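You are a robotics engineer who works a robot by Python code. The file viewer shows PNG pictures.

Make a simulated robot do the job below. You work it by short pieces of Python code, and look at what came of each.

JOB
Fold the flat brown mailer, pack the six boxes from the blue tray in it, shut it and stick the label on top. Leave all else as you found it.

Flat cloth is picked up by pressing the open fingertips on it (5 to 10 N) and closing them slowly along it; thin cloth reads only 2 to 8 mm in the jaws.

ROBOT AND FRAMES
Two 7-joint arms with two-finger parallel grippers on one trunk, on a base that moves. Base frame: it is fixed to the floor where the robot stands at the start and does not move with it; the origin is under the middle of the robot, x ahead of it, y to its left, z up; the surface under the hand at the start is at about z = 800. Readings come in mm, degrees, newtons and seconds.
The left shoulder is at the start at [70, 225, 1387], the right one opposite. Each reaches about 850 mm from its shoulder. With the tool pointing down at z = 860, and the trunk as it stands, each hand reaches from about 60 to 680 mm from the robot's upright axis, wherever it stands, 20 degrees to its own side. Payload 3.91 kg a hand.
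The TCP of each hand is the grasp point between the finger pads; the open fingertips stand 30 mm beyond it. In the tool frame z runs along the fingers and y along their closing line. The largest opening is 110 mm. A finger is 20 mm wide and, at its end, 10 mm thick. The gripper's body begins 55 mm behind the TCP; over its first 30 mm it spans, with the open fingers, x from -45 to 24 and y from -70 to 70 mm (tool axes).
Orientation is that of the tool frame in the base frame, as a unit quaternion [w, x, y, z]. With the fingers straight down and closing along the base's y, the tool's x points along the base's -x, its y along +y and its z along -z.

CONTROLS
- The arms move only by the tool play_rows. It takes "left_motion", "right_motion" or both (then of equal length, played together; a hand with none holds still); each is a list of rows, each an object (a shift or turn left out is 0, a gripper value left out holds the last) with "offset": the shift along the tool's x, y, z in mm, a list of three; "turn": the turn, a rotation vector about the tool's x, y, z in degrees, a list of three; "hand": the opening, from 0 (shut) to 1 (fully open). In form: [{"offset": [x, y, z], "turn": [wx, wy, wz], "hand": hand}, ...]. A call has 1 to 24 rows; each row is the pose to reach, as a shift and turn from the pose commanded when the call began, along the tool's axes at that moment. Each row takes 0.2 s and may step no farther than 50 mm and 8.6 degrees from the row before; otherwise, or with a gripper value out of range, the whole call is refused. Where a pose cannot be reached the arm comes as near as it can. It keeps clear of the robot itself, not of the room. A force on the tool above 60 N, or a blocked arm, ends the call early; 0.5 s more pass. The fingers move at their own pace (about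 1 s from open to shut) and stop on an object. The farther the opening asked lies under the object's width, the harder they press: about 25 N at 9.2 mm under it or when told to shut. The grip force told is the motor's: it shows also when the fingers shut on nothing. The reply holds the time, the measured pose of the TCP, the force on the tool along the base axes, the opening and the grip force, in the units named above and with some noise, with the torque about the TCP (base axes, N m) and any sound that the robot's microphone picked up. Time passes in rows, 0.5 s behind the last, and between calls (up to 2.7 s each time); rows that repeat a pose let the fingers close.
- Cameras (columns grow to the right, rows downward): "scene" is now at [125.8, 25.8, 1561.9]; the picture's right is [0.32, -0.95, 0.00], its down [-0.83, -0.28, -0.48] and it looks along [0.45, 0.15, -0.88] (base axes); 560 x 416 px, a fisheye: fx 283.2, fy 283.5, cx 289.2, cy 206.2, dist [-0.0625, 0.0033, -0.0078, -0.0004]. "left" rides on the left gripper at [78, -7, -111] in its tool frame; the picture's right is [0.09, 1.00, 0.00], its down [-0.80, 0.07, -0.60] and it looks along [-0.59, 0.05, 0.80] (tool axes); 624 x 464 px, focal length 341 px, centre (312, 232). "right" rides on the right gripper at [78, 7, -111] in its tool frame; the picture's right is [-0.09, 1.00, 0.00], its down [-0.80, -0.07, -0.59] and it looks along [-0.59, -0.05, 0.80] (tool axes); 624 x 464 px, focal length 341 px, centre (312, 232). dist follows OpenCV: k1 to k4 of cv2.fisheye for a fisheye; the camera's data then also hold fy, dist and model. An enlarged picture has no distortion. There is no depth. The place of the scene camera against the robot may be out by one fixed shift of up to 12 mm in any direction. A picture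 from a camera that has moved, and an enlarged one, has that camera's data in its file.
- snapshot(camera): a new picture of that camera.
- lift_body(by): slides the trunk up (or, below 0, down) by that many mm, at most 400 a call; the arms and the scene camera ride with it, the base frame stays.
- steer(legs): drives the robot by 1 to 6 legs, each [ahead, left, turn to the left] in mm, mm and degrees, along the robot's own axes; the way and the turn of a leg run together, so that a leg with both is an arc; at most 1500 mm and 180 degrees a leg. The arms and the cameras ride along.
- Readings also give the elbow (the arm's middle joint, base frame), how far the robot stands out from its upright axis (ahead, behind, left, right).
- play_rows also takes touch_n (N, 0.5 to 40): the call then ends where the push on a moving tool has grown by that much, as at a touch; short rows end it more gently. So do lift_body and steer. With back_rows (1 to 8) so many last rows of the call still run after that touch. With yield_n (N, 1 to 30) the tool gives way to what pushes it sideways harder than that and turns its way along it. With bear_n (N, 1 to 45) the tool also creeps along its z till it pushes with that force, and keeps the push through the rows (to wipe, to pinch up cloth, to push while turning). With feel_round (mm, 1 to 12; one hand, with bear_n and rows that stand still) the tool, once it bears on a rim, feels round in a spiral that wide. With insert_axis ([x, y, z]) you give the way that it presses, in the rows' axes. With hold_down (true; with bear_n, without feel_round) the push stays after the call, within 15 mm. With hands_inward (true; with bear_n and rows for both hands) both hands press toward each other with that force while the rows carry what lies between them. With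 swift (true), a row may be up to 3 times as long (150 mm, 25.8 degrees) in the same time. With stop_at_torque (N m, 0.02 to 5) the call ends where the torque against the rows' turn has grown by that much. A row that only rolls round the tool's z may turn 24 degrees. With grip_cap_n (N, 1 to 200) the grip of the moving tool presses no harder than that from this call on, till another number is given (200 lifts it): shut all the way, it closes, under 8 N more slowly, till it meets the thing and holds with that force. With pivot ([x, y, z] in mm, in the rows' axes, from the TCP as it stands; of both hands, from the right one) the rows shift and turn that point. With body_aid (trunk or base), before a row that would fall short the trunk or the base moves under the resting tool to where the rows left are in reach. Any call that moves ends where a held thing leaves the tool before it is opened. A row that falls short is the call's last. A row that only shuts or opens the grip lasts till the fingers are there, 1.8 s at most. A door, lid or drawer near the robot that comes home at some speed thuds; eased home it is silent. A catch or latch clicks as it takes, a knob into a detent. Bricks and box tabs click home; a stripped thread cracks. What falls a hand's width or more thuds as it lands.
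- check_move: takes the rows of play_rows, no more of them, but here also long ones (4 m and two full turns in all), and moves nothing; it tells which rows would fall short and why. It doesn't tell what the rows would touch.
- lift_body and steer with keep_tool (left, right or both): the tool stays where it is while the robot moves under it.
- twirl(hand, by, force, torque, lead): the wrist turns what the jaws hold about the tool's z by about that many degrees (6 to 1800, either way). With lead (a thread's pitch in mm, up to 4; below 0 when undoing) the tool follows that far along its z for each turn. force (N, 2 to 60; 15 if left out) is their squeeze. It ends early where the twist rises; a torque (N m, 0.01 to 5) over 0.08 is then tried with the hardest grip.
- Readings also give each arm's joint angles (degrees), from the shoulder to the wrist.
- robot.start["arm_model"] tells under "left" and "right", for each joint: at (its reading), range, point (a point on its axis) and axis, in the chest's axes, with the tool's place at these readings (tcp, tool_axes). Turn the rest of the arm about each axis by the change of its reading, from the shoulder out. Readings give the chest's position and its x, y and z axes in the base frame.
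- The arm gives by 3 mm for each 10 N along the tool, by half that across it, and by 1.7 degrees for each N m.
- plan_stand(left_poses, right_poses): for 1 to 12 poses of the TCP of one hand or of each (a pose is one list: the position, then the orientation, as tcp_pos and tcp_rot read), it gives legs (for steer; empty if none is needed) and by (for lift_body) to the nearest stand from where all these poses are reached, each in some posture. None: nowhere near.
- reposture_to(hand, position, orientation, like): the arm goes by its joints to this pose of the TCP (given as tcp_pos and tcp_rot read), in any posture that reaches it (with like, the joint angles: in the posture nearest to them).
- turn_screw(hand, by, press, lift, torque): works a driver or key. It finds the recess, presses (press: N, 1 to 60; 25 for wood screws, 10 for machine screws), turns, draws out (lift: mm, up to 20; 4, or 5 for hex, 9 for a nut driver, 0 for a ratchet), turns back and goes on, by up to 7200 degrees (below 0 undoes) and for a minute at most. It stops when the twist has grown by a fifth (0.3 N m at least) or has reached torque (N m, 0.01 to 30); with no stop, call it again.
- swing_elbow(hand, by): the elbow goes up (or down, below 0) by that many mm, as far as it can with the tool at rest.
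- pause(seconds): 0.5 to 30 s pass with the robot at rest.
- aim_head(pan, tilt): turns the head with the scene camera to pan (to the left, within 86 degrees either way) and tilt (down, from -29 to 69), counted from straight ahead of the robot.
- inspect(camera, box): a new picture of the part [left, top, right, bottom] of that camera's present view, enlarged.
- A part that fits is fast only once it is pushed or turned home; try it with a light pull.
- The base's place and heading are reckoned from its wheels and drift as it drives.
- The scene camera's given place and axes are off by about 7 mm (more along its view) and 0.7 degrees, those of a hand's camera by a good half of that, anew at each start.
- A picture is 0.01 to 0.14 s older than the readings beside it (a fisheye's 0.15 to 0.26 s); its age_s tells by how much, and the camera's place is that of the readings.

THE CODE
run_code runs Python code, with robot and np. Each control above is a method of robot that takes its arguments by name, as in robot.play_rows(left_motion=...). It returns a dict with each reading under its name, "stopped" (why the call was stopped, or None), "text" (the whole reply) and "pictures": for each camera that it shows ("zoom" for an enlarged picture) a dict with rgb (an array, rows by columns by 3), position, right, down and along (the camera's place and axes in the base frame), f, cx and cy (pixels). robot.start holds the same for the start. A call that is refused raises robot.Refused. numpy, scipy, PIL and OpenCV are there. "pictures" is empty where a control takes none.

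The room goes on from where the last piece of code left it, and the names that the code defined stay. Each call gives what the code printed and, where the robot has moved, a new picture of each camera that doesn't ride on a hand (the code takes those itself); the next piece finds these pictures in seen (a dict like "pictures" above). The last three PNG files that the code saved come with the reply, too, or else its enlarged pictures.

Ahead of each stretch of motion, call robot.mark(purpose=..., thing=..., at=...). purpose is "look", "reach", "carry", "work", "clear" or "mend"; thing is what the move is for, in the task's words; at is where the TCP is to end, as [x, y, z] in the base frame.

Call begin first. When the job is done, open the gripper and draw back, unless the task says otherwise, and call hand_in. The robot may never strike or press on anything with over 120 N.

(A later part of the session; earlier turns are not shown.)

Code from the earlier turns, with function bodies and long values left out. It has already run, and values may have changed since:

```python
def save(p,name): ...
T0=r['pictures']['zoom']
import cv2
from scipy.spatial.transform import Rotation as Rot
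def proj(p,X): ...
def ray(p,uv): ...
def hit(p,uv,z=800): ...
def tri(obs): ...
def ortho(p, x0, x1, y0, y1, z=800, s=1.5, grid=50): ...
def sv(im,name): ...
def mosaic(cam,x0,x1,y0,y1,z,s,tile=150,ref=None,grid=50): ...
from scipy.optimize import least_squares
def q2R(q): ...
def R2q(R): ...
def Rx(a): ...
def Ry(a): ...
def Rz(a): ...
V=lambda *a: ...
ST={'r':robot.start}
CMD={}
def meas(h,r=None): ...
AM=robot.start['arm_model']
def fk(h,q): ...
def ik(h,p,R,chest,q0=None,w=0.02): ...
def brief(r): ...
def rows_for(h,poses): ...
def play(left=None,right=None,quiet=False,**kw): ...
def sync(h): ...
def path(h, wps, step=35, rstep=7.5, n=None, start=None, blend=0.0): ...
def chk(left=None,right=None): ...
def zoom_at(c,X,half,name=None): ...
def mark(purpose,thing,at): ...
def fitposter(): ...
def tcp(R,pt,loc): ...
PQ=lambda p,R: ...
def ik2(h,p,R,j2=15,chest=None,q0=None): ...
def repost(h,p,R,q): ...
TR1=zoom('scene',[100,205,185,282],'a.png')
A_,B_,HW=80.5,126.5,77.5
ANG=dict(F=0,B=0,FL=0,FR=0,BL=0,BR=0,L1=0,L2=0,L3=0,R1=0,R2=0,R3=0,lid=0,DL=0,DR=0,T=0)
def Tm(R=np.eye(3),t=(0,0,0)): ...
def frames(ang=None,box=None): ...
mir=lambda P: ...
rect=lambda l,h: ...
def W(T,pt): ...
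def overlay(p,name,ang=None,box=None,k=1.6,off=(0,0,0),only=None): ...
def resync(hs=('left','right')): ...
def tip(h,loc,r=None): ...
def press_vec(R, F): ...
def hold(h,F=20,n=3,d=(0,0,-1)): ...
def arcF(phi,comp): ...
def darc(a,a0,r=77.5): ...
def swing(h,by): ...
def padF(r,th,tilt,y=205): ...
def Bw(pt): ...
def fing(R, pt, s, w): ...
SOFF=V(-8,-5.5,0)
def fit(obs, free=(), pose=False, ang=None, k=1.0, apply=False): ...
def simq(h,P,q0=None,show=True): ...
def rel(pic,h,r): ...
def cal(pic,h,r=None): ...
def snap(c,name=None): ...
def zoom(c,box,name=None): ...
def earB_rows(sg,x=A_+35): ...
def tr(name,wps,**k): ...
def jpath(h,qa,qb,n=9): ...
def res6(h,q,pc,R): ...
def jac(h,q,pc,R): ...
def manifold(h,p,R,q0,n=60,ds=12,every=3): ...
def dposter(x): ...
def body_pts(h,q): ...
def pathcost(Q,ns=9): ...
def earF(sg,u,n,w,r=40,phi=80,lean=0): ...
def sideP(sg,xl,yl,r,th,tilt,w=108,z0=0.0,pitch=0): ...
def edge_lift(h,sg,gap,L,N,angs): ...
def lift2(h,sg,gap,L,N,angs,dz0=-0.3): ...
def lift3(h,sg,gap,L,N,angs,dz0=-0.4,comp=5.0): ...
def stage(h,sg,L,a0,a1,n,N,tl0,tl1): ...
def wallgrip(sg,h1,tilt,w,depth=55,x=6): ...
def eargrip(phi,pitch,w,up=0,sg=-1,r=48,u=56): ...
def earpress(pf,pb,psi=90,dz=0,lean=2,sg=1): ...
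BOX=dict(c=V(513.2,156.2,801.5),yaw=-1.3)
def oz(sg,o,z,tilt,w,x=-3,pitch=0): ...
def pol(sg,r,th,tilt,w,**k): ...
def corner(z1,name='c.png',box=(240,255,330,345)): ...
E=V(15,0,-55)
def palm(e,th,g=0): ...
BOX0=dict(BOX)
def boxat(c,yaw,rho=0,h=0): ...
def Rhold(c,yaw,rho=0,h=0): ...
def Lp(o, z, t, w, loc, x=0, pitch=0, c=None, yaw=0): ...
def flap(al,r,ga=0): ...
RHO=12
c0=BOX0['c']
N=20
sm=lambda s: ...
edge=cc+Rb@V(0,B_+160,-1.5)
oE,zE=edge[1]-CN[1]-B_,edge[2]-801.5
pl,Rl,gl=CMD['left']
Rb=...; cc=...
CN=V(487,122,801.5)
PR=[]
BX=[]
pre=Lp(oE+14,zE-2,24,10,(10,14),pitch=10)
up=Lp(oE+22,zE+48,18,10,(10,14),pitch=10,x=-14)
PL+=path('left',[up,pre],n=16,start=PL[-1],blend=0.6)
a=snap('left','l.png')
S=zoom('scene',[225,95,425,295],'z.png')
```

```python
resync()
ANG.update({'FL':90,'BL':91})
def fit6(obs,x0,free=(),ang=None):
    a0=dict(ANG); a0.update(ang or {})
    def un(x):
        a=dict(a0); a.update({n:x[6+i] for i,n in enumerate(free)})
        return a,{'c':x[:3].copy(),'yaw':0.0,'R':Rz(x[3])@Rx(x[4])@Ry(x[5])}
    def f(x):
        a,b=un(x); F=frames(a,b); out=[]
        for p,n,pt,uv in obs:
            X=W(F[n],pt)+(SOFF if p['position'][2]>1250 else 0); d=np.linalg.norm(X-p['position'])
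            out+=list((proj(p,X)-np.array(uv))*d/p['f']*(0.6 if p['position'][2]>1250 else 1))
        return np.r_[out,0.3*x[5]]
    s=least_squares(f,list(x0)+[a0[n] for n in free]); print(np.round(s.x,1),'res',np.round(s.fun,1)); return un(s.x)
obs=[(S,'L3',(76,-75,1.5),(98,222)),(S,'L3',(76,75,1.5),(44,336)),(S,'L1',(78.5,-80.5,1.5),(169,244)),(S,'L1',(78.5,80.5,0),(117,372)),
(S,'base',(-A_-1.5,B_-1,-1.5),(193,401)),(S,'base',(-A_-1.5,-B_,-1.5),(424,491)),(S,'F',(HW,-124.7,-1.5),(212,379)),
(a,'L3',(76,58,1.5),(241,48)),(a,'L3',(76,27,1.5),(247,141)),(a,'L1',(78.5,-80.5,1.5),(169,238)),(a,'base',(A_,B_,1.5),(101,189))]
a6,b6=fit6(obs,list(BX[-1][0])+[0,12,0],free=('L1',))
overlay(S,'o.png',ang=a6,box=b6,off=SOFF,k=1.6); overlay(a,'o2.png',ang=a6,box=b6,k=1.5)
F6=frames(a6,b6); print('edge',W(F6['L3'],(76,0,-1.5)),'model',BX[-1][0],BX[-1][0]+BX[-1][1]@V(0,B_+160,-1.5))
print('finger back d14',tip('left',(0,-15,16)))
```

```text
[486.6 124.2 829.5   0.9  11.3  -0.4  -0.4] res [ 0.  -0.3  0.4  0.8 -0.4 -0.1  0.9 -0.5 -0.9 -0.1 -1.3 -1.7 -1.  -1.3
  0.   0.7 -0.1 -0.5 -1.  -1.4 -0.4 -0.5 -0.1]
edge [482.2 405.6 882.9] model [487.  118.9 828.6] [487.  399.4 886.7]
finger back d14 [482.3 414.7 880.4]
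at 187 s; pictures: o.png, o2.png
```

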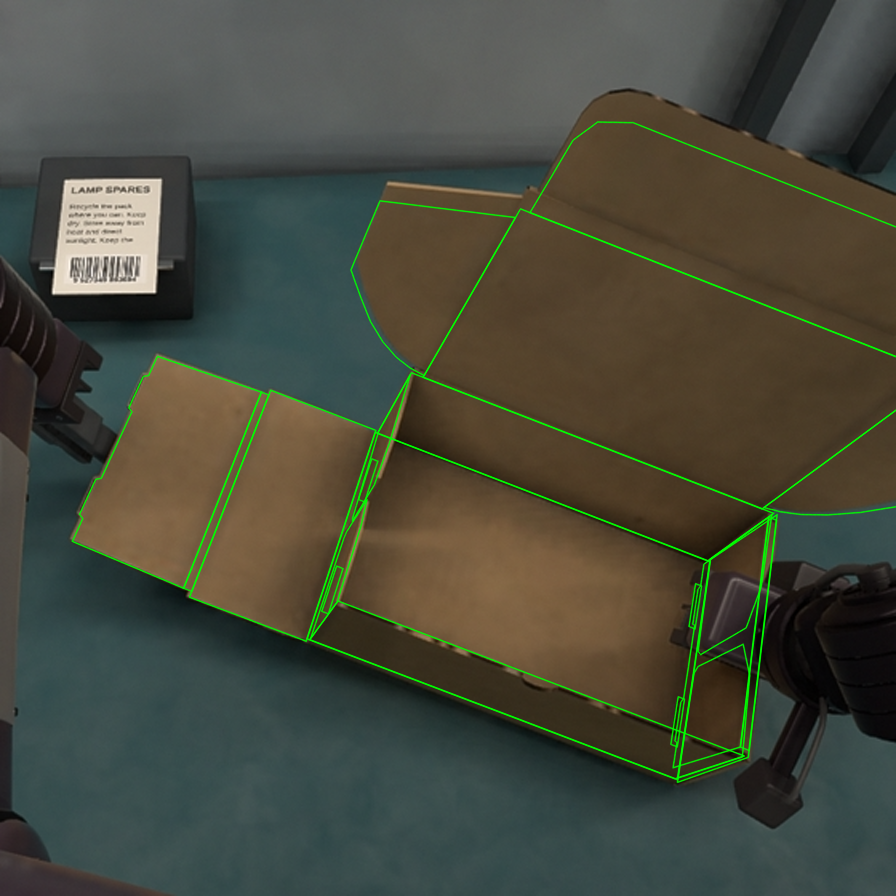

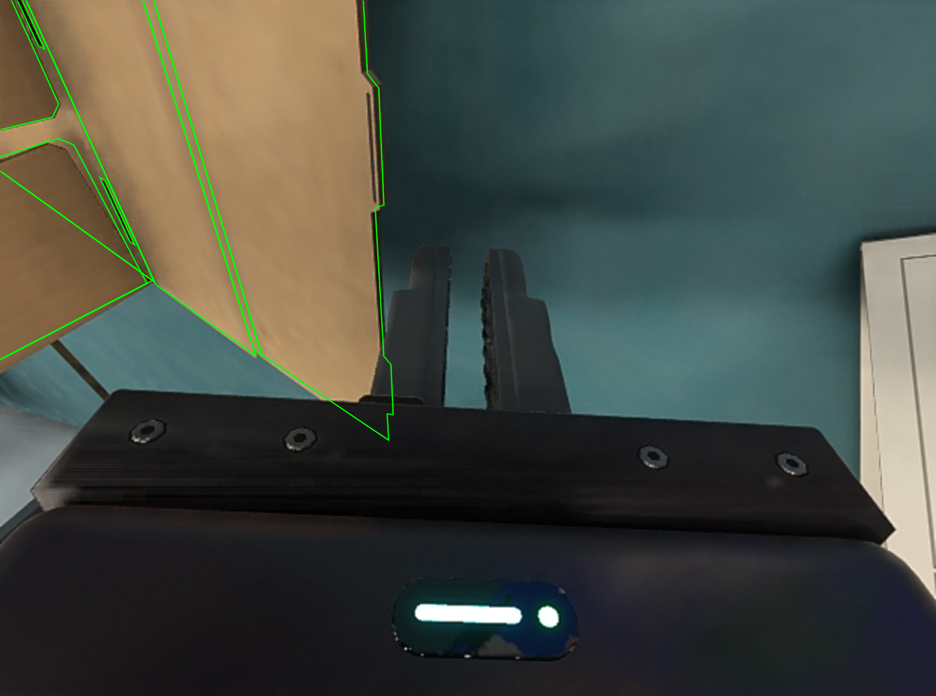

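```python
obs2=obs+[(S,'lid',(157.5,116.7,0),(329,118)),(S,'DL',(67.5,-127.5,0),(242,115))]
a6,b6=fit6(obs2,list(BX[-1][0])+[0,12,0],free=('L1','B','lid'))
CN=V(486.7,126.8,801.5); YW=0.9
pR,RR,_=CMD['right']; e0=V(488.7,-1.2,800.5); ax=Rz(YW)@V(1,0,0)
def Rroll(dr,dz=0):
    Q=Rot.from_rotvec(ax*np.radians(dr)).as_matrix(); return (e0+Q@(pR-e0)+V(0,0,dz),Q@RR,0)
PL=[];PR=[]
# meet the edge
oE=405.6-CN[1]-B_; zE=882.9-801.5; print(oE,zE)
PL.append(Lp(oE+4,zE-1.5,24,10,(10,14),pitch=10,yaw=YW)); PR.append(Rroll(0))
PL.append(Lp(oE-1,zE,24,10,(10,14),pitch=10,yaw=YW)); PR.append(Rroll(0))
for s in np.linspace(0,1,8)[1:]:
    rho=11.3*(1-s); hy=-128+254.5*np.cos(np.radians(rho))-B_; hz=254.5*np.sin(np.radians(rho))
    z=zE+4*s; o=hy+np.sqrt(160**2-(z+1.4-hz)**2)+0.5
    PL.append(Lp(o-1.5,z,24,10,(10,14),pitch=10,yaw=YW)); PR.append(Rroll(-12.3*s,-2.5*s))
print(o,z,np.degrees(np.arctan2(z,o)))
for al,t,w in[(38,22,10),(45,19,12),(52,16,14),(59,13,16),(66,11,18),(73,9,20),(79,7,22),(84,6,24),(87,5,26)]:
    PL.append(Lp(*flap(al,159.5),t,w,(10,14),pitch=10,yaw=YW)); PR.append(PR[-1])
chk(left=PL,right=PR); simq('left',PL[1::2]);
```

```text
[486.7 124.2 829.1   0.9  11.4  -0.4  -0.6  84.6  -0.2] res [ 0.  -0.3  0.5  0.8 -0.3 -0.1  1.  -0.5 -0.8 -0.1 -1.5 -1.6 -0.8 -1.3
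 -0.   0.7 -0.1 -0.6 -0.9 -1.4 -0.4 -0.5  0.   0.  -0.2 -0.1 -0.1]
152.3 81.39999999999998
134.90892827487318 85.39999999999998 32.33461342031174
left hand would fall short: row 12, 13, 14, 15, 16, 17, 18 (row 12: the arm would meet the robot's body; short by 15.0 mm and 2.0 degrees; another posture of the arm reaches the last pose; with body_aid the robot looks for a place from which the rows are in reach)
1 [477. 425. 893.] [   8.  -10.   20.   98.   55. -107.  -69.] 0.0 [ 157.  331. 1027.]
2 [477. 423. 894.] [   8.  -10.   19.   98.   55. -107.  -69.] 0.0 [ 156.  331. 1026.]
3 [477. 419. 895.] [   8.  -10.   18.   99.   55. -107.  -68.] 0.0 [ 154.  330. 1026.]
4 [477. 412. 896.] [   7.  -11.   17.   99.   55. -106.  -67.] 0.0 [ 152.  328. 1026.]
5 [477. 400. 909.] [   5.   -9.   12.  102.   56. -107.  -63.] 0.0 [ 143.  337. 1023.]
6 [478. 374. 938.] [   3.   -1.   -2.  108.   56. -108.  -49.] 0.0 [ 130.  372. 1019.]
7 [478. 341. 960.] [   4.    7.  -15.  112.   55. -109.  -35.] 0.0 [ 135.  408. 1021.]
8 [479. 308. 972.] [   8.   12.  -25.  113.   53. -110.  -22.] 0.0 [ 153.  431. 1027.]
9 [479. 287. 976.] [  10.   14.  -31.  112.   52. -110.  -16.] 0.0 [ 166.  438. 1031.]
at 187 s; pictures: scene
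```

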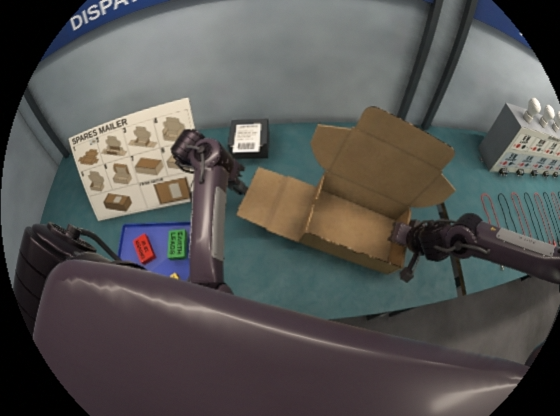

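```python
ANG['B']=84.6
def strokeA(ts,pitchs):
    PL=[];PR=[]
    PL.append(Lp(oE+4,zE-1.5,24,10,(10,14),pitch=10,yaw=YW)); PR.append(Rroll(0))
    PL.append(Lp(oE-1,zE,24,10,(10,14),pitch=10,yaw=YW)); PR.append(Rroll(0))
    for s in np.linspace(0,1,8)[1:]:
        rho=11.3*(1-s); hy=-128+254.5*np.cos(np.radians(rho))-B_; hz=254.5*np.sin(np.radians(rho))
        z=zE+4*s; o=hy+np.sqrt(160**2-(z+1.4-hz)**2)+0.5
        PL.append(Lp(o-1.5,z,24+(ts[0]-24)*s,10,(10,14),pitch=10+(pitchs[0]-10)*s,yaw=YW)); PR.append(Rroll(-12.3*s,-2.5*s))
    for al,w in[(38,10),(45,12),(52,14),(59,16),(66,18),(73,20),(79,22),(84,24),(87,26)]:
        t=np.interp(al,[32,55,87],ts); pc=np.interp(al,[32,55,87],pitchs)
        PL.append(Lp(*flap(al,159.5),t,w,(10,14),pitch=pc,yaw=YW)); PR.append(PR[-1])
    return PL,PR
for ts,ps in[((15,4,0),(10,10,10)),((15,4,0),(5,5,8)),((18,8,2),(4,2,4)),((12,0,0),(10,12,12))]:
    PL,PR=strokeA(ts,ps); print(ts,ps); chk(left=PL,right=PR)
```

```text
(15, 4, 0) (10, 10, 10)
left hand would fall short: row 11, 12, 13, 14, 15, 16, 17, 18 (row 11: the arm would meet the robot's body; short by 11.0 mm and 2.0 degrees; another posture of the arm reaches the last pose; with body_aid the robot looks for a place from which the rows are in reach)
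(15, 4, 0) (5, 5, 8)
left hand would fall short: row 10, 11, 12, 13, 14, 15, 16, 17, 18 (row 10: the arm would meet the robot's body; short by 11.0 mm and 2.0 degrees; another posture of the arm reaches the last pose; with body_aid the robot looks for a place from which the rows are in reach)
(18, 8, 2) (4, 2, 4)
left hand would fall short: row 10, 11, 12, 13, 14, 15, 16, 17, 18 (row 10: the arm would meet the robot's body; short by 10.0 mm and 2.0 degrees; another posture of the arm reaches the last pose; with body_aid the robot looks for a place from which the rows are in reach)
(12, 0, 0) (10, 12, 12)
left hand would fall short: row 11, 12, 13, 14, 15, 16, 17, 18 (row 11: the arm would meet the robot's body; short by 14.0 mm and 3.0 degrees; another posture of the arm reaches the last pose; with body_aid the robot looks for a place from which the rows are in reach)
at 187 s; pictures: scene
```

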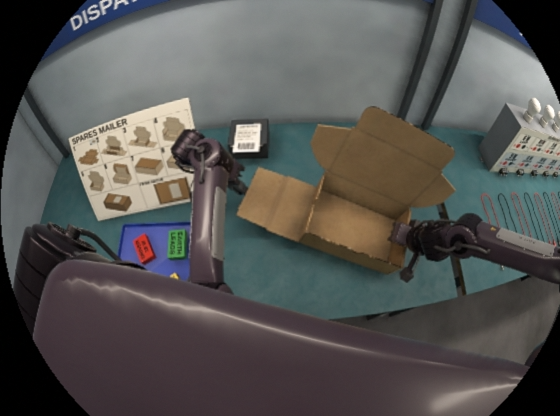

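```python
for ts,ps in[((22,12,4),(16,22,22)),((18,6,0),(18,22,22)),((22,14,6),(14,18,18)),((20,8,0),(20,28,28))]:
    PL,PR=strokeA(ts,ps); print(ts,ps); chk(left=PL,right=PR); simq('left',PL[8::3])
```

```text
(22, 12, 4) (16, 22, 22)
every row is in reach
1 [474. 407. 898.] [  6. -17.  20. 104.  57. -99. -72.] 0.0 [ 143.  295. 1032.]
2 [472. 373. 939.] [ -3. -11.   1. 115.  62. -93. -61.] 0.0 [ 101.  321. 1022.]
3 [472. 323. 968.] [ -1.   8. -22. 119.  64. -95. -36.] 0.0 [ 107.  411. 1019.]
4 [473. 287. 977.] [  6.  17. -37. 119.  62. -97. -19.] 0.0 [ 141.  455. 1031.]
(18, 6, 0) (18, 22, 22)
left hand would fall short: row 8, 9 (row 8: the arm would meet the robot's body; short by 4.0 mm and 1.0 degrees; another posture of the arm reaches the last pose; with body_aid the robot looks for a place from which the rows are in reach)
1 [473. 406. 899.] [  4. -19.  18. 107.  57. -94. -72.] 0.0 [ 132.  287. 1033.]
2 [472. 372. 941.] [ -4.  -3.  -7. 116.  63. -91. -55.] 0.0 [  94.  358. 1017.]
3 [472. 322. 970.] [  2.  17. -30. 119.  63. -96. -27.] 0.0 [ 124.  454. 1028.]
4 [473. 286. 978.] [ 11.  23. -44. 118.  60. -99. -11.] 0.0 [ 162.  481. 1043.]
(22, 14, 6) (14, 18, 18)
left hand would fall short: row 14, 15, 16, 17, 18 (row 14: the arm would meet the robot's body; short by 10.0 mm and 1.0 degrees; another posture of the arm reaches the last pose; with body_aid the robot looks for a place from which the rows are in reach)
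1 [475. 407. 898.] [   5.  -14.   18.  103.   57. -101.  -70.] 0.0 [ 143.  308. 1029.]
2 [474. 373. 939.] [ -1.  -7.   0. 113.  59. -99. -56.] 0.0 [ 110.  340. 1019.]
3 [474. 324. 968.] [   0.    7.  -20.  117.   60. -100.  -34.] 0.0 [ 116.  407. 1019.]
4 [475. 288. 976.] [   6.   14.  -32.  117.   58. -101.  -20.] 0.0 [ 142.  440. 1027.]
(20, 8, 0) (20, 28, 28)
left hand would fall short: row 8, 9, 10, 11, 12, 13, 14, 15 (row 8: the arm would meet the robot's body; short by 6.0 mm and 3.0 degrees; another posture of the arm reaches the last pose; with body_aid the robot looks for a place from which the rows are in reach)
1 [472. 407. 898.] [  6. -21.  22. 106.  65. -94. -83.] 0.0 [ 144.  277. 1038.]
2 [469. 372. 940.] [ -7. -21.   4. 120.  52. -81. -62.] 0.0 [  80.  271. 1036.]
3 [470. 322. 970.] [ -5.   9. -26. 122.  65. -85. -36.] 0.0 [  90.  415. 1019.]
4 [470. 286. 978.] [  8.  24. -46. 121.  65. -91. -13.] 0.0 [ 149.  486. 1042.]
at 187 s; pictures: scene
```

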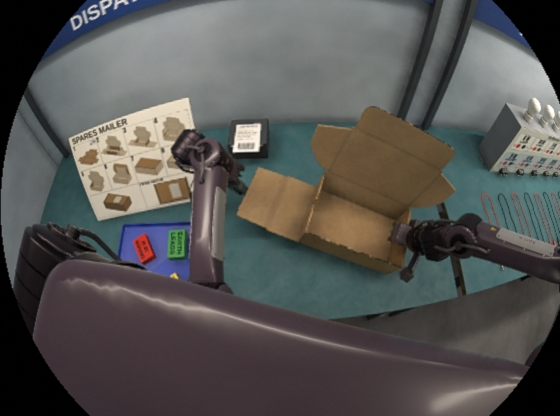

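```python
PL,PR=strokeA((22,12,4),(16,22,22))
def strokeB(pc=22,x1=22):
    P=[]
    for ga,r,w,t in[(0,63,28,4),(8,63,32,4),(18,62,38,4),(30,61,46,4),(43,60,56,4),(56,59,66,4),(69,58,74,4),(81,57,76,4)]:
        g=np.radians(ga); u=np.interp(ga,[0,45,85],[10,8.5,5]); d=np.interp(ga,[0,45,85],[3,1.2,0])
        P.append(Lp(-r*np.sin(g)+1.5*np.cos(g),81+r*np.cos(g)+1.5*np.sin(g),t,w,(u,d),pitch=pc,yaw=YW,x=x1*ga/170))
    return P
def strokeC(pc=22,x1=22):
    P=[]
    for i,(o,z,w,t) in enumerate([(-53,78,70,4),(-52,68,62,4),(-49,59,54,3),(-44,51,46.5,2),(-36,43,37.5,1),(-27,37,28.5,0),(-19,32,20.5,0)]):
        P.append(Lp(o,z,t,w,(0,0),pitch=pc,yaw=YW,x=x1*(0.55+0.45*i/6)))
    return P
PB_=strokeB(); PC_=strokeC()
chk(left=PL[2::2]+[PL[-1]]+PB_+PC_)
simq('left',PL[2::2]+[PL[-1]]+PB_+PC_);
```

```text
every row is in reach
1 [476. 424. 893.] [   8.  -11.   20.   99.   55. -106.  -69.] 0.0 [ 155.  327. 1027.]
2 [476. 421. 895.] [   7.  -13.   20.  100.   56. -104.  -70.] 0.0 [ 151.  318. 1028.]
3 [475. 416. 896.] [   6.  -15.   20.  102.   56. -102.  -71.] 0.0 [ 147.  308. 1029.]
4 [474. 407. 898.] [  6. -17.  20. 104.  57. -99. -72.] 0.0 [ 143.  296. 1032.]
5 [473. 387. 926.] [ -0. -14.   8. 112.  60. -95. -66.] 0.0 [ 114.  306. 1026.]
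6 [472. 358. 951.] [ -4.  -5.  -7. 118.  63. -92. -54.] 0.0 [  94.  348. 1018.]
7 [472. 323. 968.] [ -1.   8. -22. 119.  64. -95. -36.] 0.0 [ 107.  411. 1019.]
8 [473. 295. 976.] [  4.  16. -34. 119.  63. -97. -23.] 0.0 [ 134.  449. 1028.]
9 [473. 287. 977.] [  6.  17. -37. 119.  62. -97. -19.] 0.0 [ 142.  456. 1031.]
10 [473. 281. 972.] [  6.  17. -38. 118.  63. -96. -19.] 0.0 [ 143.  452. 1030.]
11 [474. 274. 972.] [  7.  17. -40. 117.  62. -96. -17.] 0.0 [ 147.  452. 1031.]
12 [476. 266. 969.] [  8.  16. -41. 116.  62. -96. -17.] 0.0 [ 150.  448. 1030.]
13 [477. 258. 964.] [  8.  15. -41. 115.  62. -94. -16.] 0.0 [ 151.  441. 1029.]
14 [479. 252. 955.] [  7.  13. -41. 113.  62. -92. -17.] 0.0 [ 147.  432. 1026.]
15 [481. 248. 945.] [  6.  10. -40. 111.  62. -90. -19.] 0.0 [ 140.  419. 1023.]
16 [483. 245. 933.] [  4.   7. -37. 109.  60. -87. -20.] 0.0 [ 130.  403. 1020.]
17 [484. 243. 921.] [  2.   4. -35. 108.  59. -84. -22.] 0.0 [ 121.  388. 1018.]
18 [486. 237. 909.] [ -0.   1. -33. 106.  56. -80. -22.] 0.0 [ 113.  372. 1017.]
19 [488. 234. 899.] [ -1.  -1. -31. 104.  54. -78. -23.] 0.0 [ 107.  361. 1017.]
20 [489. 233. 891.] [ -1.  -2. -32. 102.  54. -77. -22.] 0.0 [ 108.  359. 1017.]
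21 [491. 234. 883.] [ -1.  -2. -32. 101.  53. -75. -22.] 0.0 [ 109.  358. 1018.]
22 [492. 237. 876.] [ -1.  -2. -31.  99.  53. -74. -22.] 0.0 [ 108.  357. 1018.]
23 [494. 241. 870.] [ -1.  -2. -31.  98.  52. -73. -22.] 0.0 [ 109.  358. 1018.]
24 [496. 245. 865.] [ -2.  -3. -29.  98.  51. -72. -22.] 0.0 [ 106.  354. 1018.]
at 187 s; pictures: scene
```

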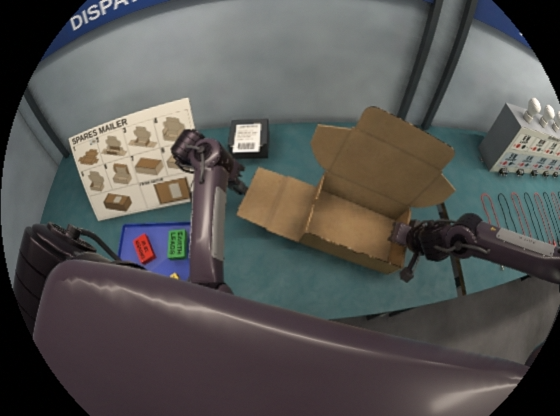

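```python
mark('work','mailer left side wall',PL[-1][0])
r=play(left=PL,right=PR)
a=snap('left','l.png'); S=zoom('scene',[225,95,425,295],'z.png')
```

```text
t=193.2 stopped=None
 l p=[472.8 286.4 977.7] dp=[-0.1 -0.7  1.1] dR=[ 0.1 -0.   0.1] F=[0.5, 1.2, -0.7] T=[0.05, -0.02, -0.02] w=25.8 g=0.1 q=[0, 14, -30, 122, 38, -95, -4] el=[108, 443, 1025]
 r p=[496.8   0.5 839. ] dp=[-0.1 -0.8  1.3] dR=[0.3 1.1 0.6] F=[-0.4, -2.1, 8.0] T=[0.07, 0.25, 0.15] w=8.9 g=24.3 q=[76, 38, -119, 100, -40, -35, 142] el=[334, -241, 1248]
  > left joints allow a turn about the tool's z of: [220.0, -200.0]
  > right joints allow a turn about the tool's z of: [190.0, -330.0]
at 193 s; pictures: scene, l.png, z.png
```

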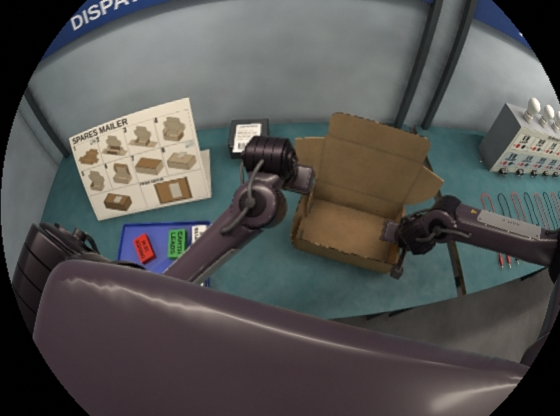

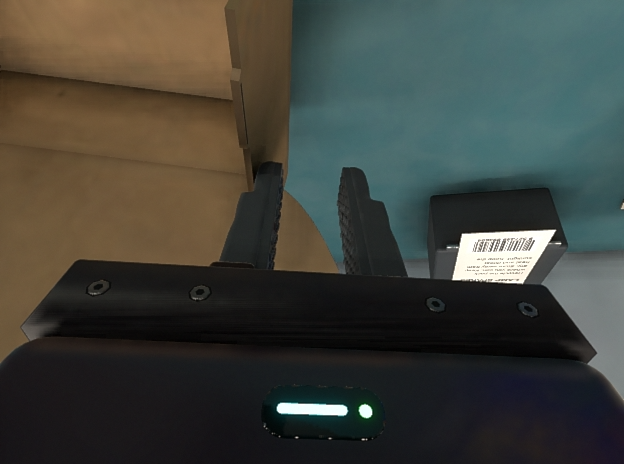

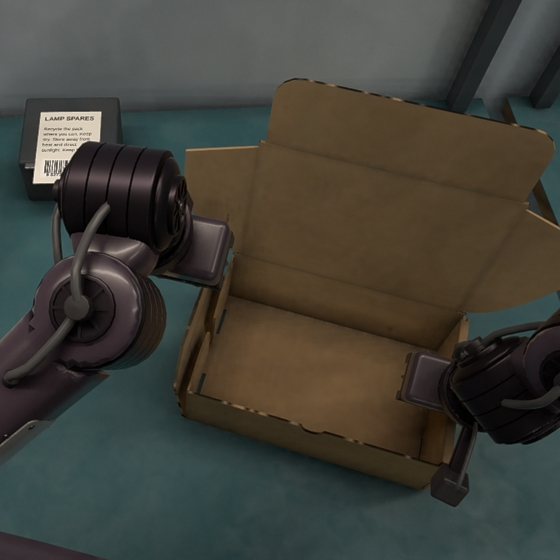

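```python
BOX.update({'c':CN.copy(),'yaw':YW}); ANG.update({'L1':87})
overlay(S,'o.png',off=SOFF,k=1.8); overlay(a,'o2.png',k=1.5,only=('base','B','L1','L3','lid','DL'))
z=zoom('scene',[265,165,345,255],'z.png')
```

```text
at 193 s; pictures: o.png, o2.png, z.png
```

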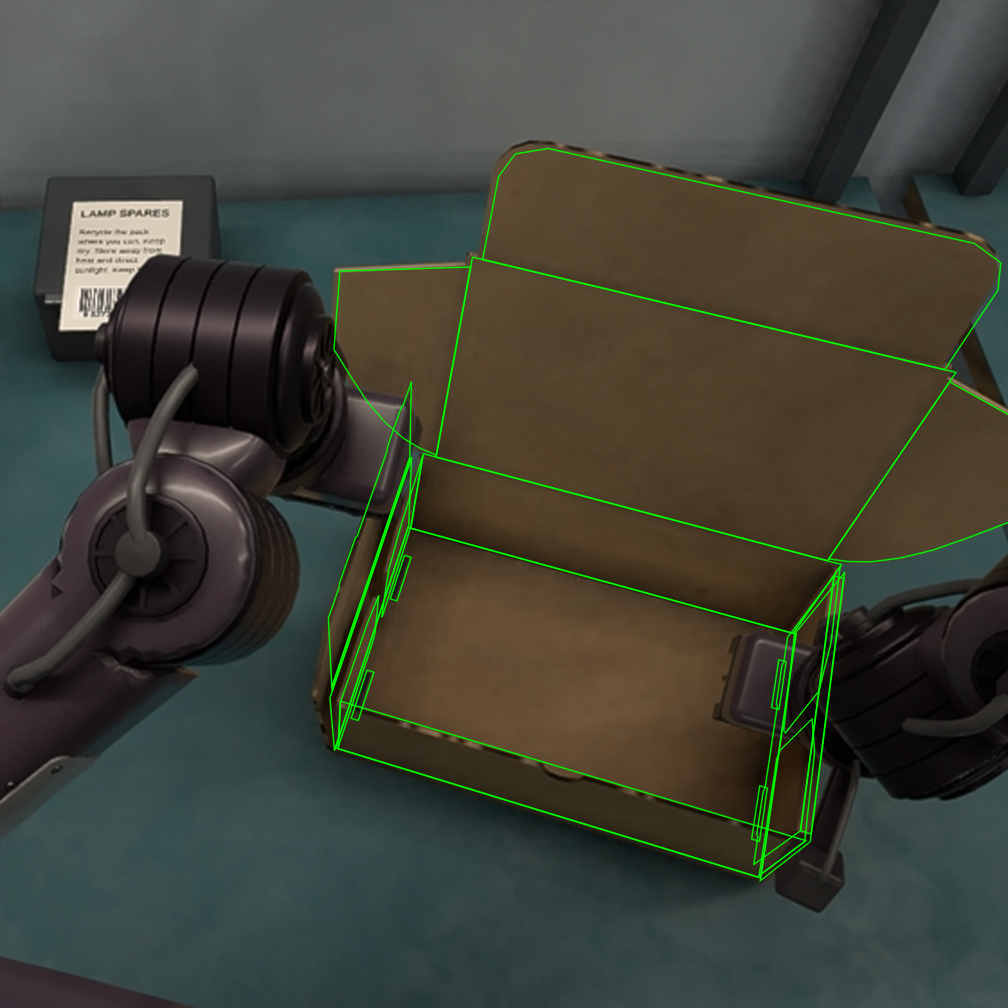

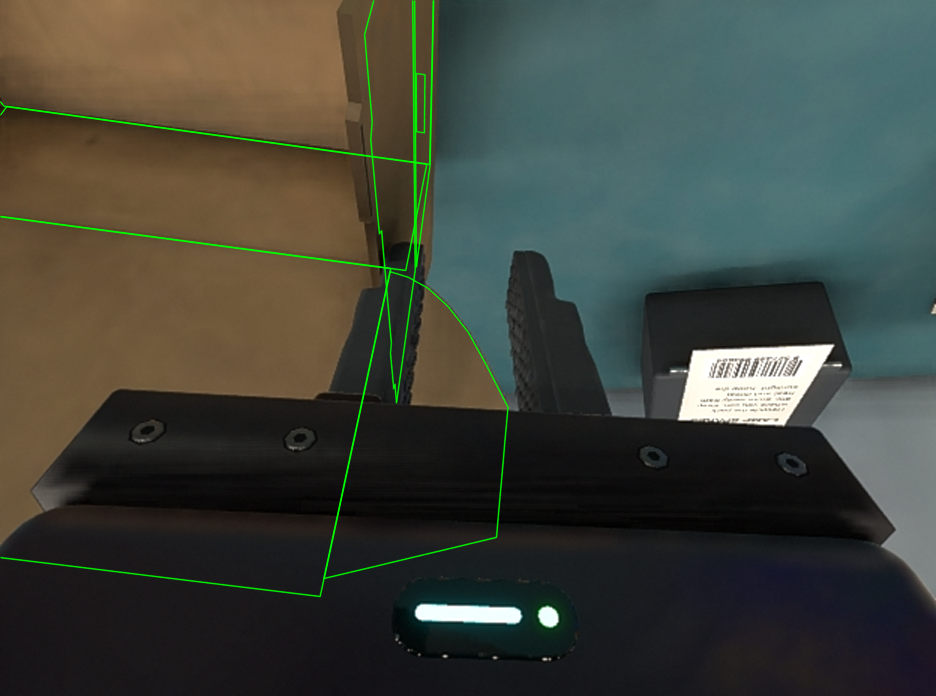

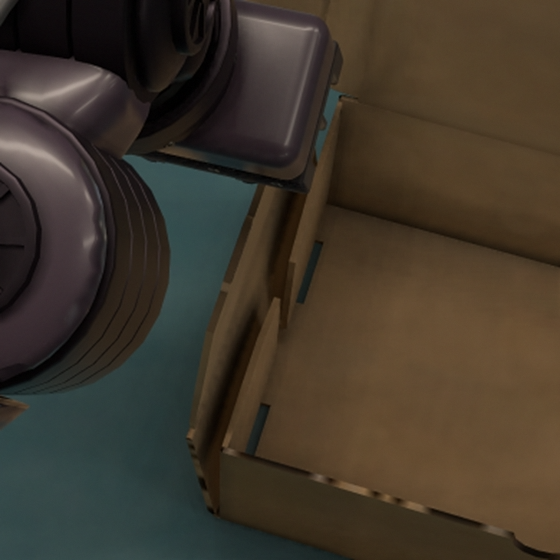

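```python
PB_=strokeB()
PBd=path('left',PB_,n=12)
mark('work','mailer left side wall',PBd[-1][0])
r=play(left=PBd)
a=snap('left','l.png'); z=zoom('scene',[265,165,365,265],'z.png')
```

```text
t=196.0 stopped=None
 l p=[483.8 241.1 923.1] dp=[-0.3 -1.5  1.9] dR=[ 0.   0.2 -0.3] F=[-0.7, -0.2, 1.6] T=[-0.14, 0.01, -0.04] w=75.9 g=0.3 q=[0, 8, -33, 110, 37, -85, -1] el=[106, 407, 1017]
 r p=[496.9  -0.  839. ] dp=[ 0.  -1.3  1.3] dR=[0.3 1.  0.1] F=[1.1, -2.9, 7.5] T=[0.04, 0.57, -0.13] w=8.9 g=25.1 q=[76, 38, -118, 99, -41, -36, 143] el=[335, -240, 1248]
  > left joints allow a turn about the tool's z of: [280.0, -220.0]
at 196 s; pictures: scene, l.png, z.png
```

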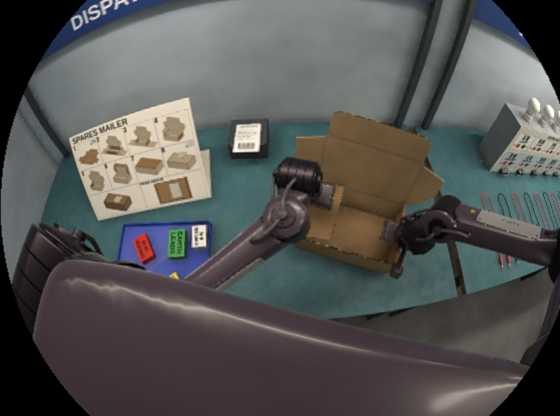

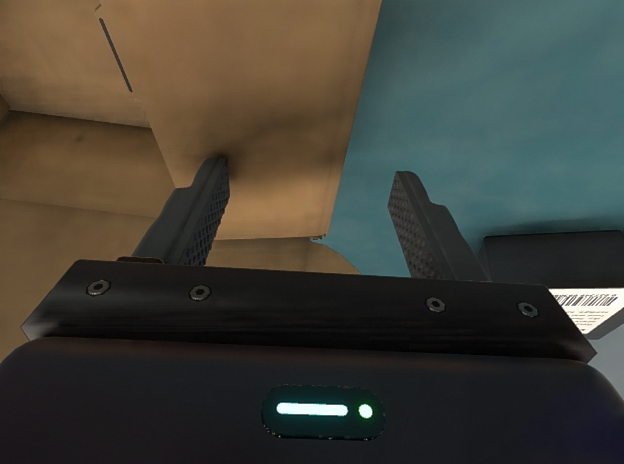

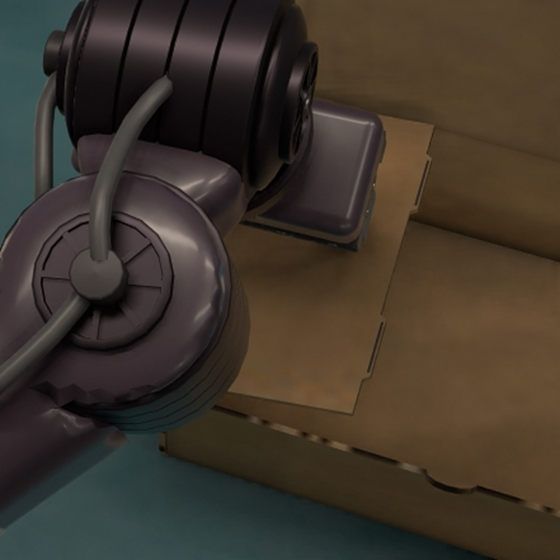

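```python
PC_=strokeC()
PC2=path('left',PC_,n=10)
for o,z,w,wc,pc in[(-13,27,14.5,12,23),(-9,22,10.5,6,24),(-7.5,17,9,4,25),(-7.5,15,9,4,25),(-7.5,15,9,4,25)]:
    p,R,g=Lp(o,z,0,w,(0,0),pitch=pc,yaw=YW,x=24); PC2.append((p,R,wc/110))
chk(left=PC2)
mark('work','mailer left side wall',PC2[-1][0])
r=play(left=PC2)
a=snap('left','l.png'); z=zoom('scene',[265,165,365,265],'z.png')
```

```text
every row is in reach
t=199.0 stopped=None
 l p=[494.4 246.2 865.5] dp=[-1.7 -4.3 17.6] dR=[-1.4 -1.  -0.5] F=[-8.7, -3.1, 37.2] T=[-0.66, 0.18, -0.19] w=20.9 g=24.4 q=[-4, 4, -30, 102, 32, -70, -1] el=[92, 392, 1016]
 r p=[497.1   0.6 839.1] dp=[ 0.2 -0.7  1.4] dR=[0.4 1.  0.1] F=[5.8, -0.5, 6.1] T=[0.03, 0.69, -0.04] w=8.9 g=25.0 q=[76, 37, -118, 98, -41, -35, 143] el=[331, -238, 1248]
  > left joints allow a turn about the tool's z of: [350.0, -40.0]
at 199 s; pictures: scene, l.png, z.png
```

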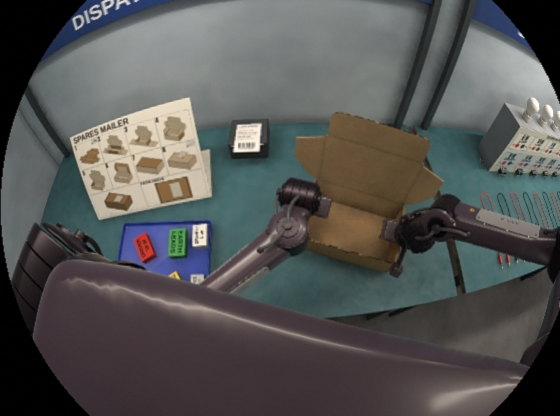

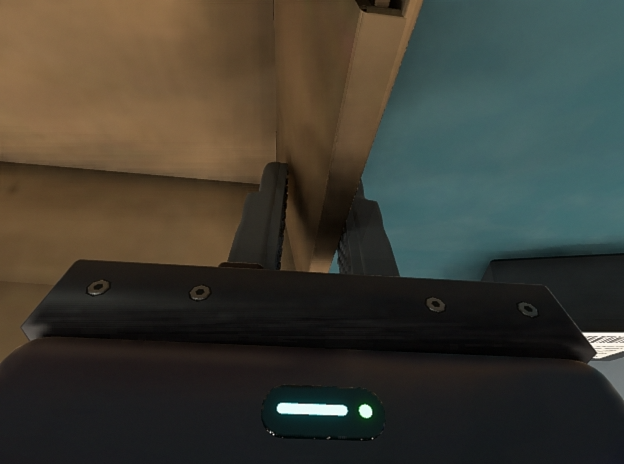

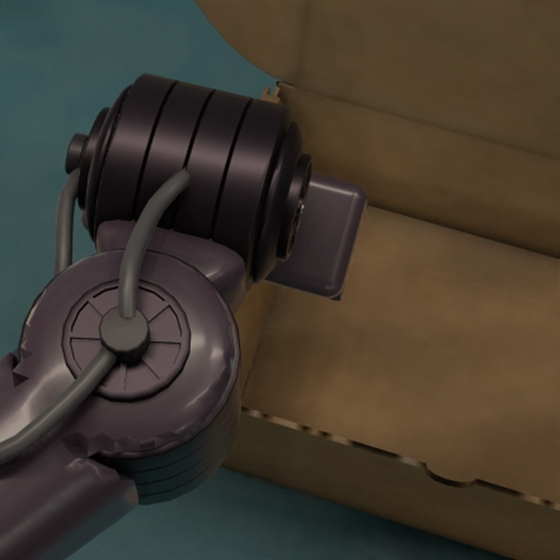

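```python
p,R,g=CMD['left']
P=[(p+V(-1.5,0,d),R,0) for d in(7,13,17,19,19,19,19)]
r=play(left=P)
a=snap('left','l.png'); z=zoom('scene',[265,165,365,265],'z.png')
```

```text
t=201.8 stopped=None
 l p=[494.3 251.6 869.3] dp=[-0.3  1.1  2.4] dR=[-0.1 -0.1 -0.1] F=[-1.9, 2.5, 4.6] T=[0.1, 0.28, -0.17] w=8.6 g=18.5 q=[-3, 6, -32, 102, 35, -73, -1] el=[96, 402, 1019]
 r p=[496.2   1.2 837.9] dp=[-0.7 -0.1  0.2] dR=[0.4 0.8 0.2] F=[0.6, 0.0, 4.5] T=[0.05, -0.16, 0.08] w=9.0 g=25.3 q=[76, 38, -119, 99, -40, -36, 143] el=[332, -240, 1249]
  > left_mean force: [-2.27, -0.14, 2.92]
  > right_mean force: [0.83, -0.47, 6.94]
  > left joints allow a turn about the tool's z of: [350.0, -50.0]
at 202 s; pictures: scene, l.png, z.png
```

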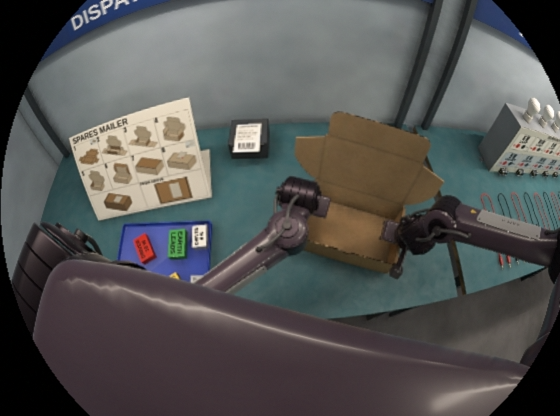

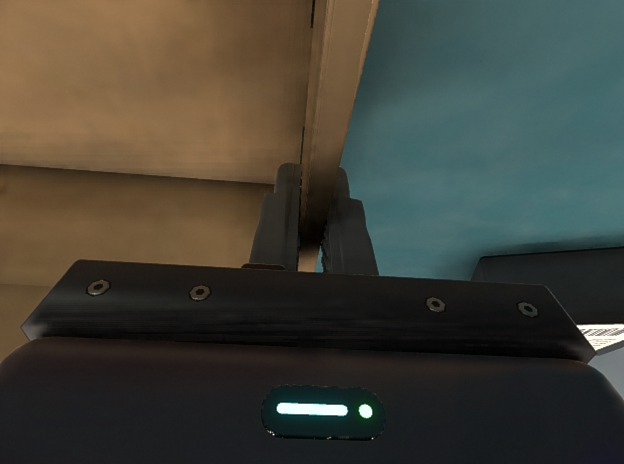

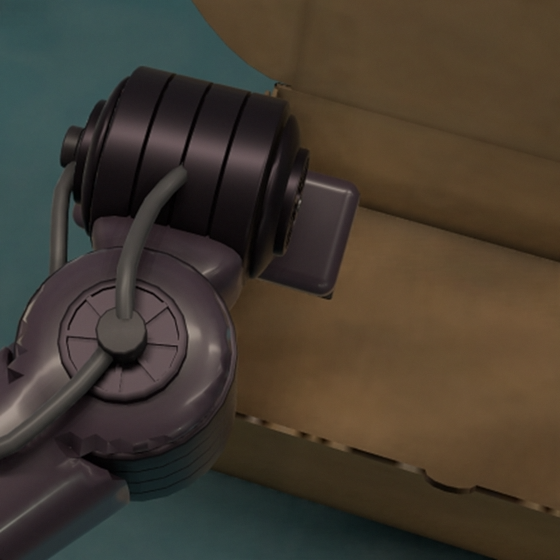

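```python
p,R,g=CMD['left']
P=[(p+V(0,0.5,-d),R,0) for d in(0,8,17,26,32,36,39,41,41)]
chk(left=P)
mark('work','mailer left side wall',P[-1][0])
r=play(left=P,grip_cap_n=8)
print(tip('left',E),tip('left',(10,0,30)))
a=snap('left','l.png'); z=zoom('scene',[265,165,365,265],'z.png')
```

```text
every row is in reach
t=203.7 stopped=None
 l p=[495.  251.6 838.8] dp=[ 0.4  0.6 12.9] dR=[ 0.1  0.8 -0.2] F=[-3.7, 3.8, 29.0] T=[0.07, 0.88, -0.06] w=9.5 g=7.0 q=[-4, 3, -29, 97, 31, -68, -1] el=[92, 387, 1022]
 r p=[496.2   1.2 837.9] dp=[-0.7 -0.1  0.2] dR=[0.4 0.8 0.2] F=[2.2, -0.2, 6.1] T=[0.04, 0.52, -0.01] w=8.9 g=25.3 q=[76, 38, -119, 99, -40, -35, 142] el=[336, -237, 1249]
  > left joints allow a turn about the tool's z of: [340.0, -30.0]
  > heard: click, click
[458.7 251.1 882.8] [498.2 251.7 807.3]
at 204 s; pictures: scene, l.png, z.png
```

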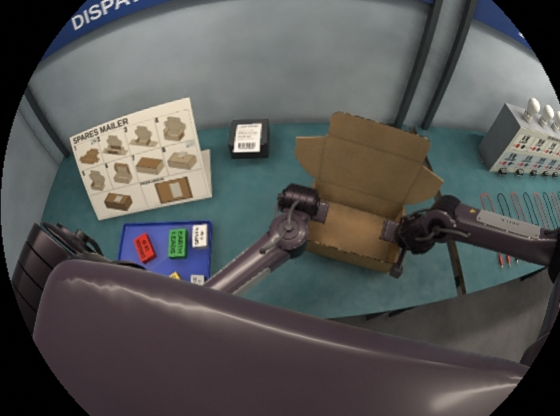

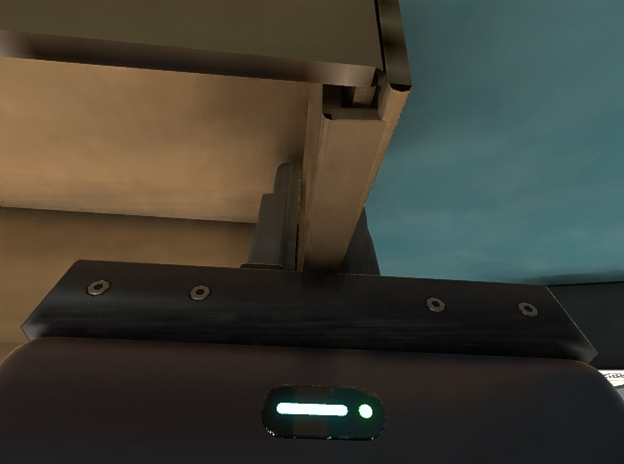

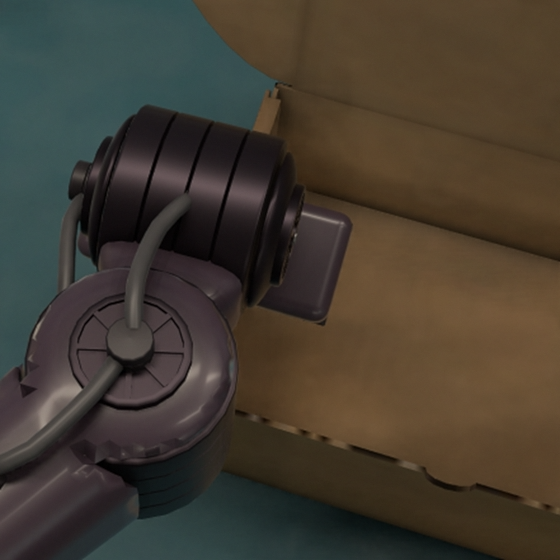

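```python
ANG.update({'L1':90,'L2':90,'L3':90,'FL':90,'BL':90})
TR2=zoom('scene',[115,205,225,305],'z.png'); sv(T0['rgb'],'t0.png'); sv(TR1['rgb'],'t1.png')
print(T0['position'],TR1['position'],TR2['position'])
```

```text
[ 125.8   25.8 1561.9] [ 126.4   29.1 1561.8] [ 146.5  179.2 1492.7]
at 204 s; pictures: z.png, t0.png, t1.png
```

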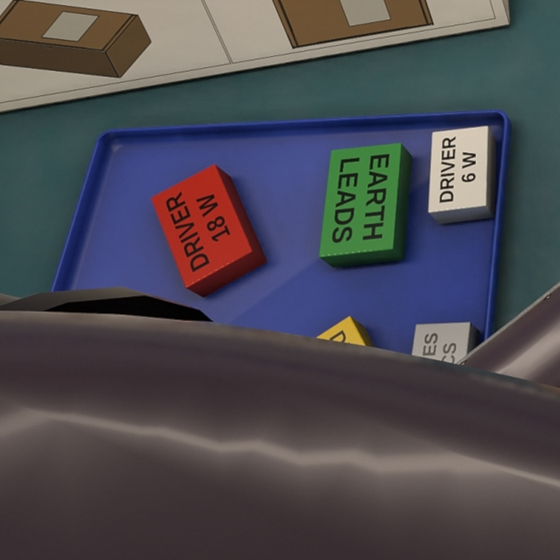

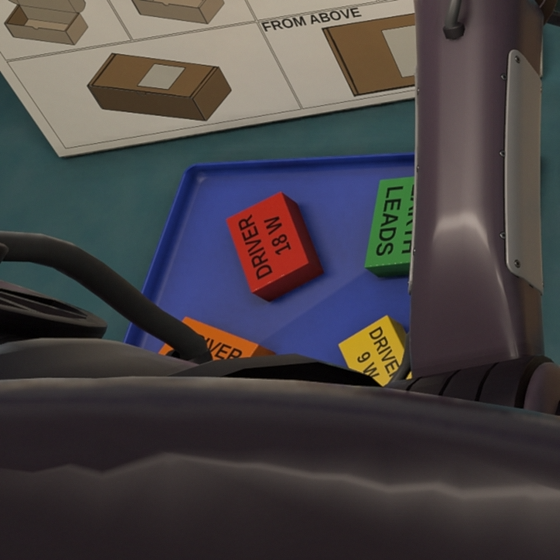

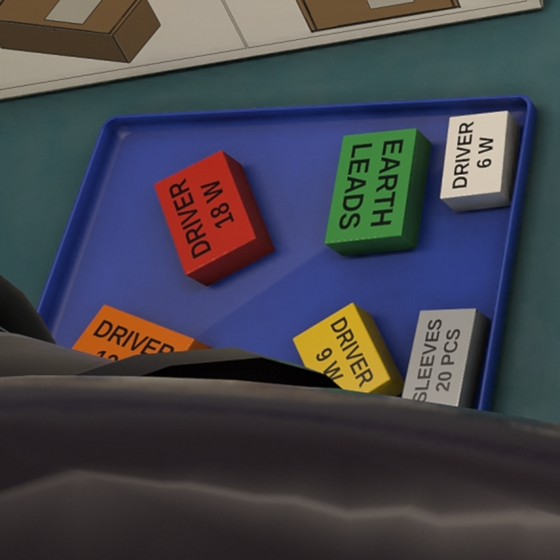

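```python
def big(p,box,k,name,grid=20):
    im=np.asarray(p['rgb']).astype(np.uint8)[box[1]:box[3],box[0]:box[2]]
    im=cv2.resize(im,None,fx=k,fy=k,interpolation=cv2.INTER_CUBIC); sv(im,name)
big(TR1,(140,100,540,300),3,'a.png'); big(TR1,(60,280,520,420),3,'b.png')
Z=zoom('scene',[140,215,215,290],'z.png')
```

```text
at 204 s; pictures: a.png, b.png, z.png
```

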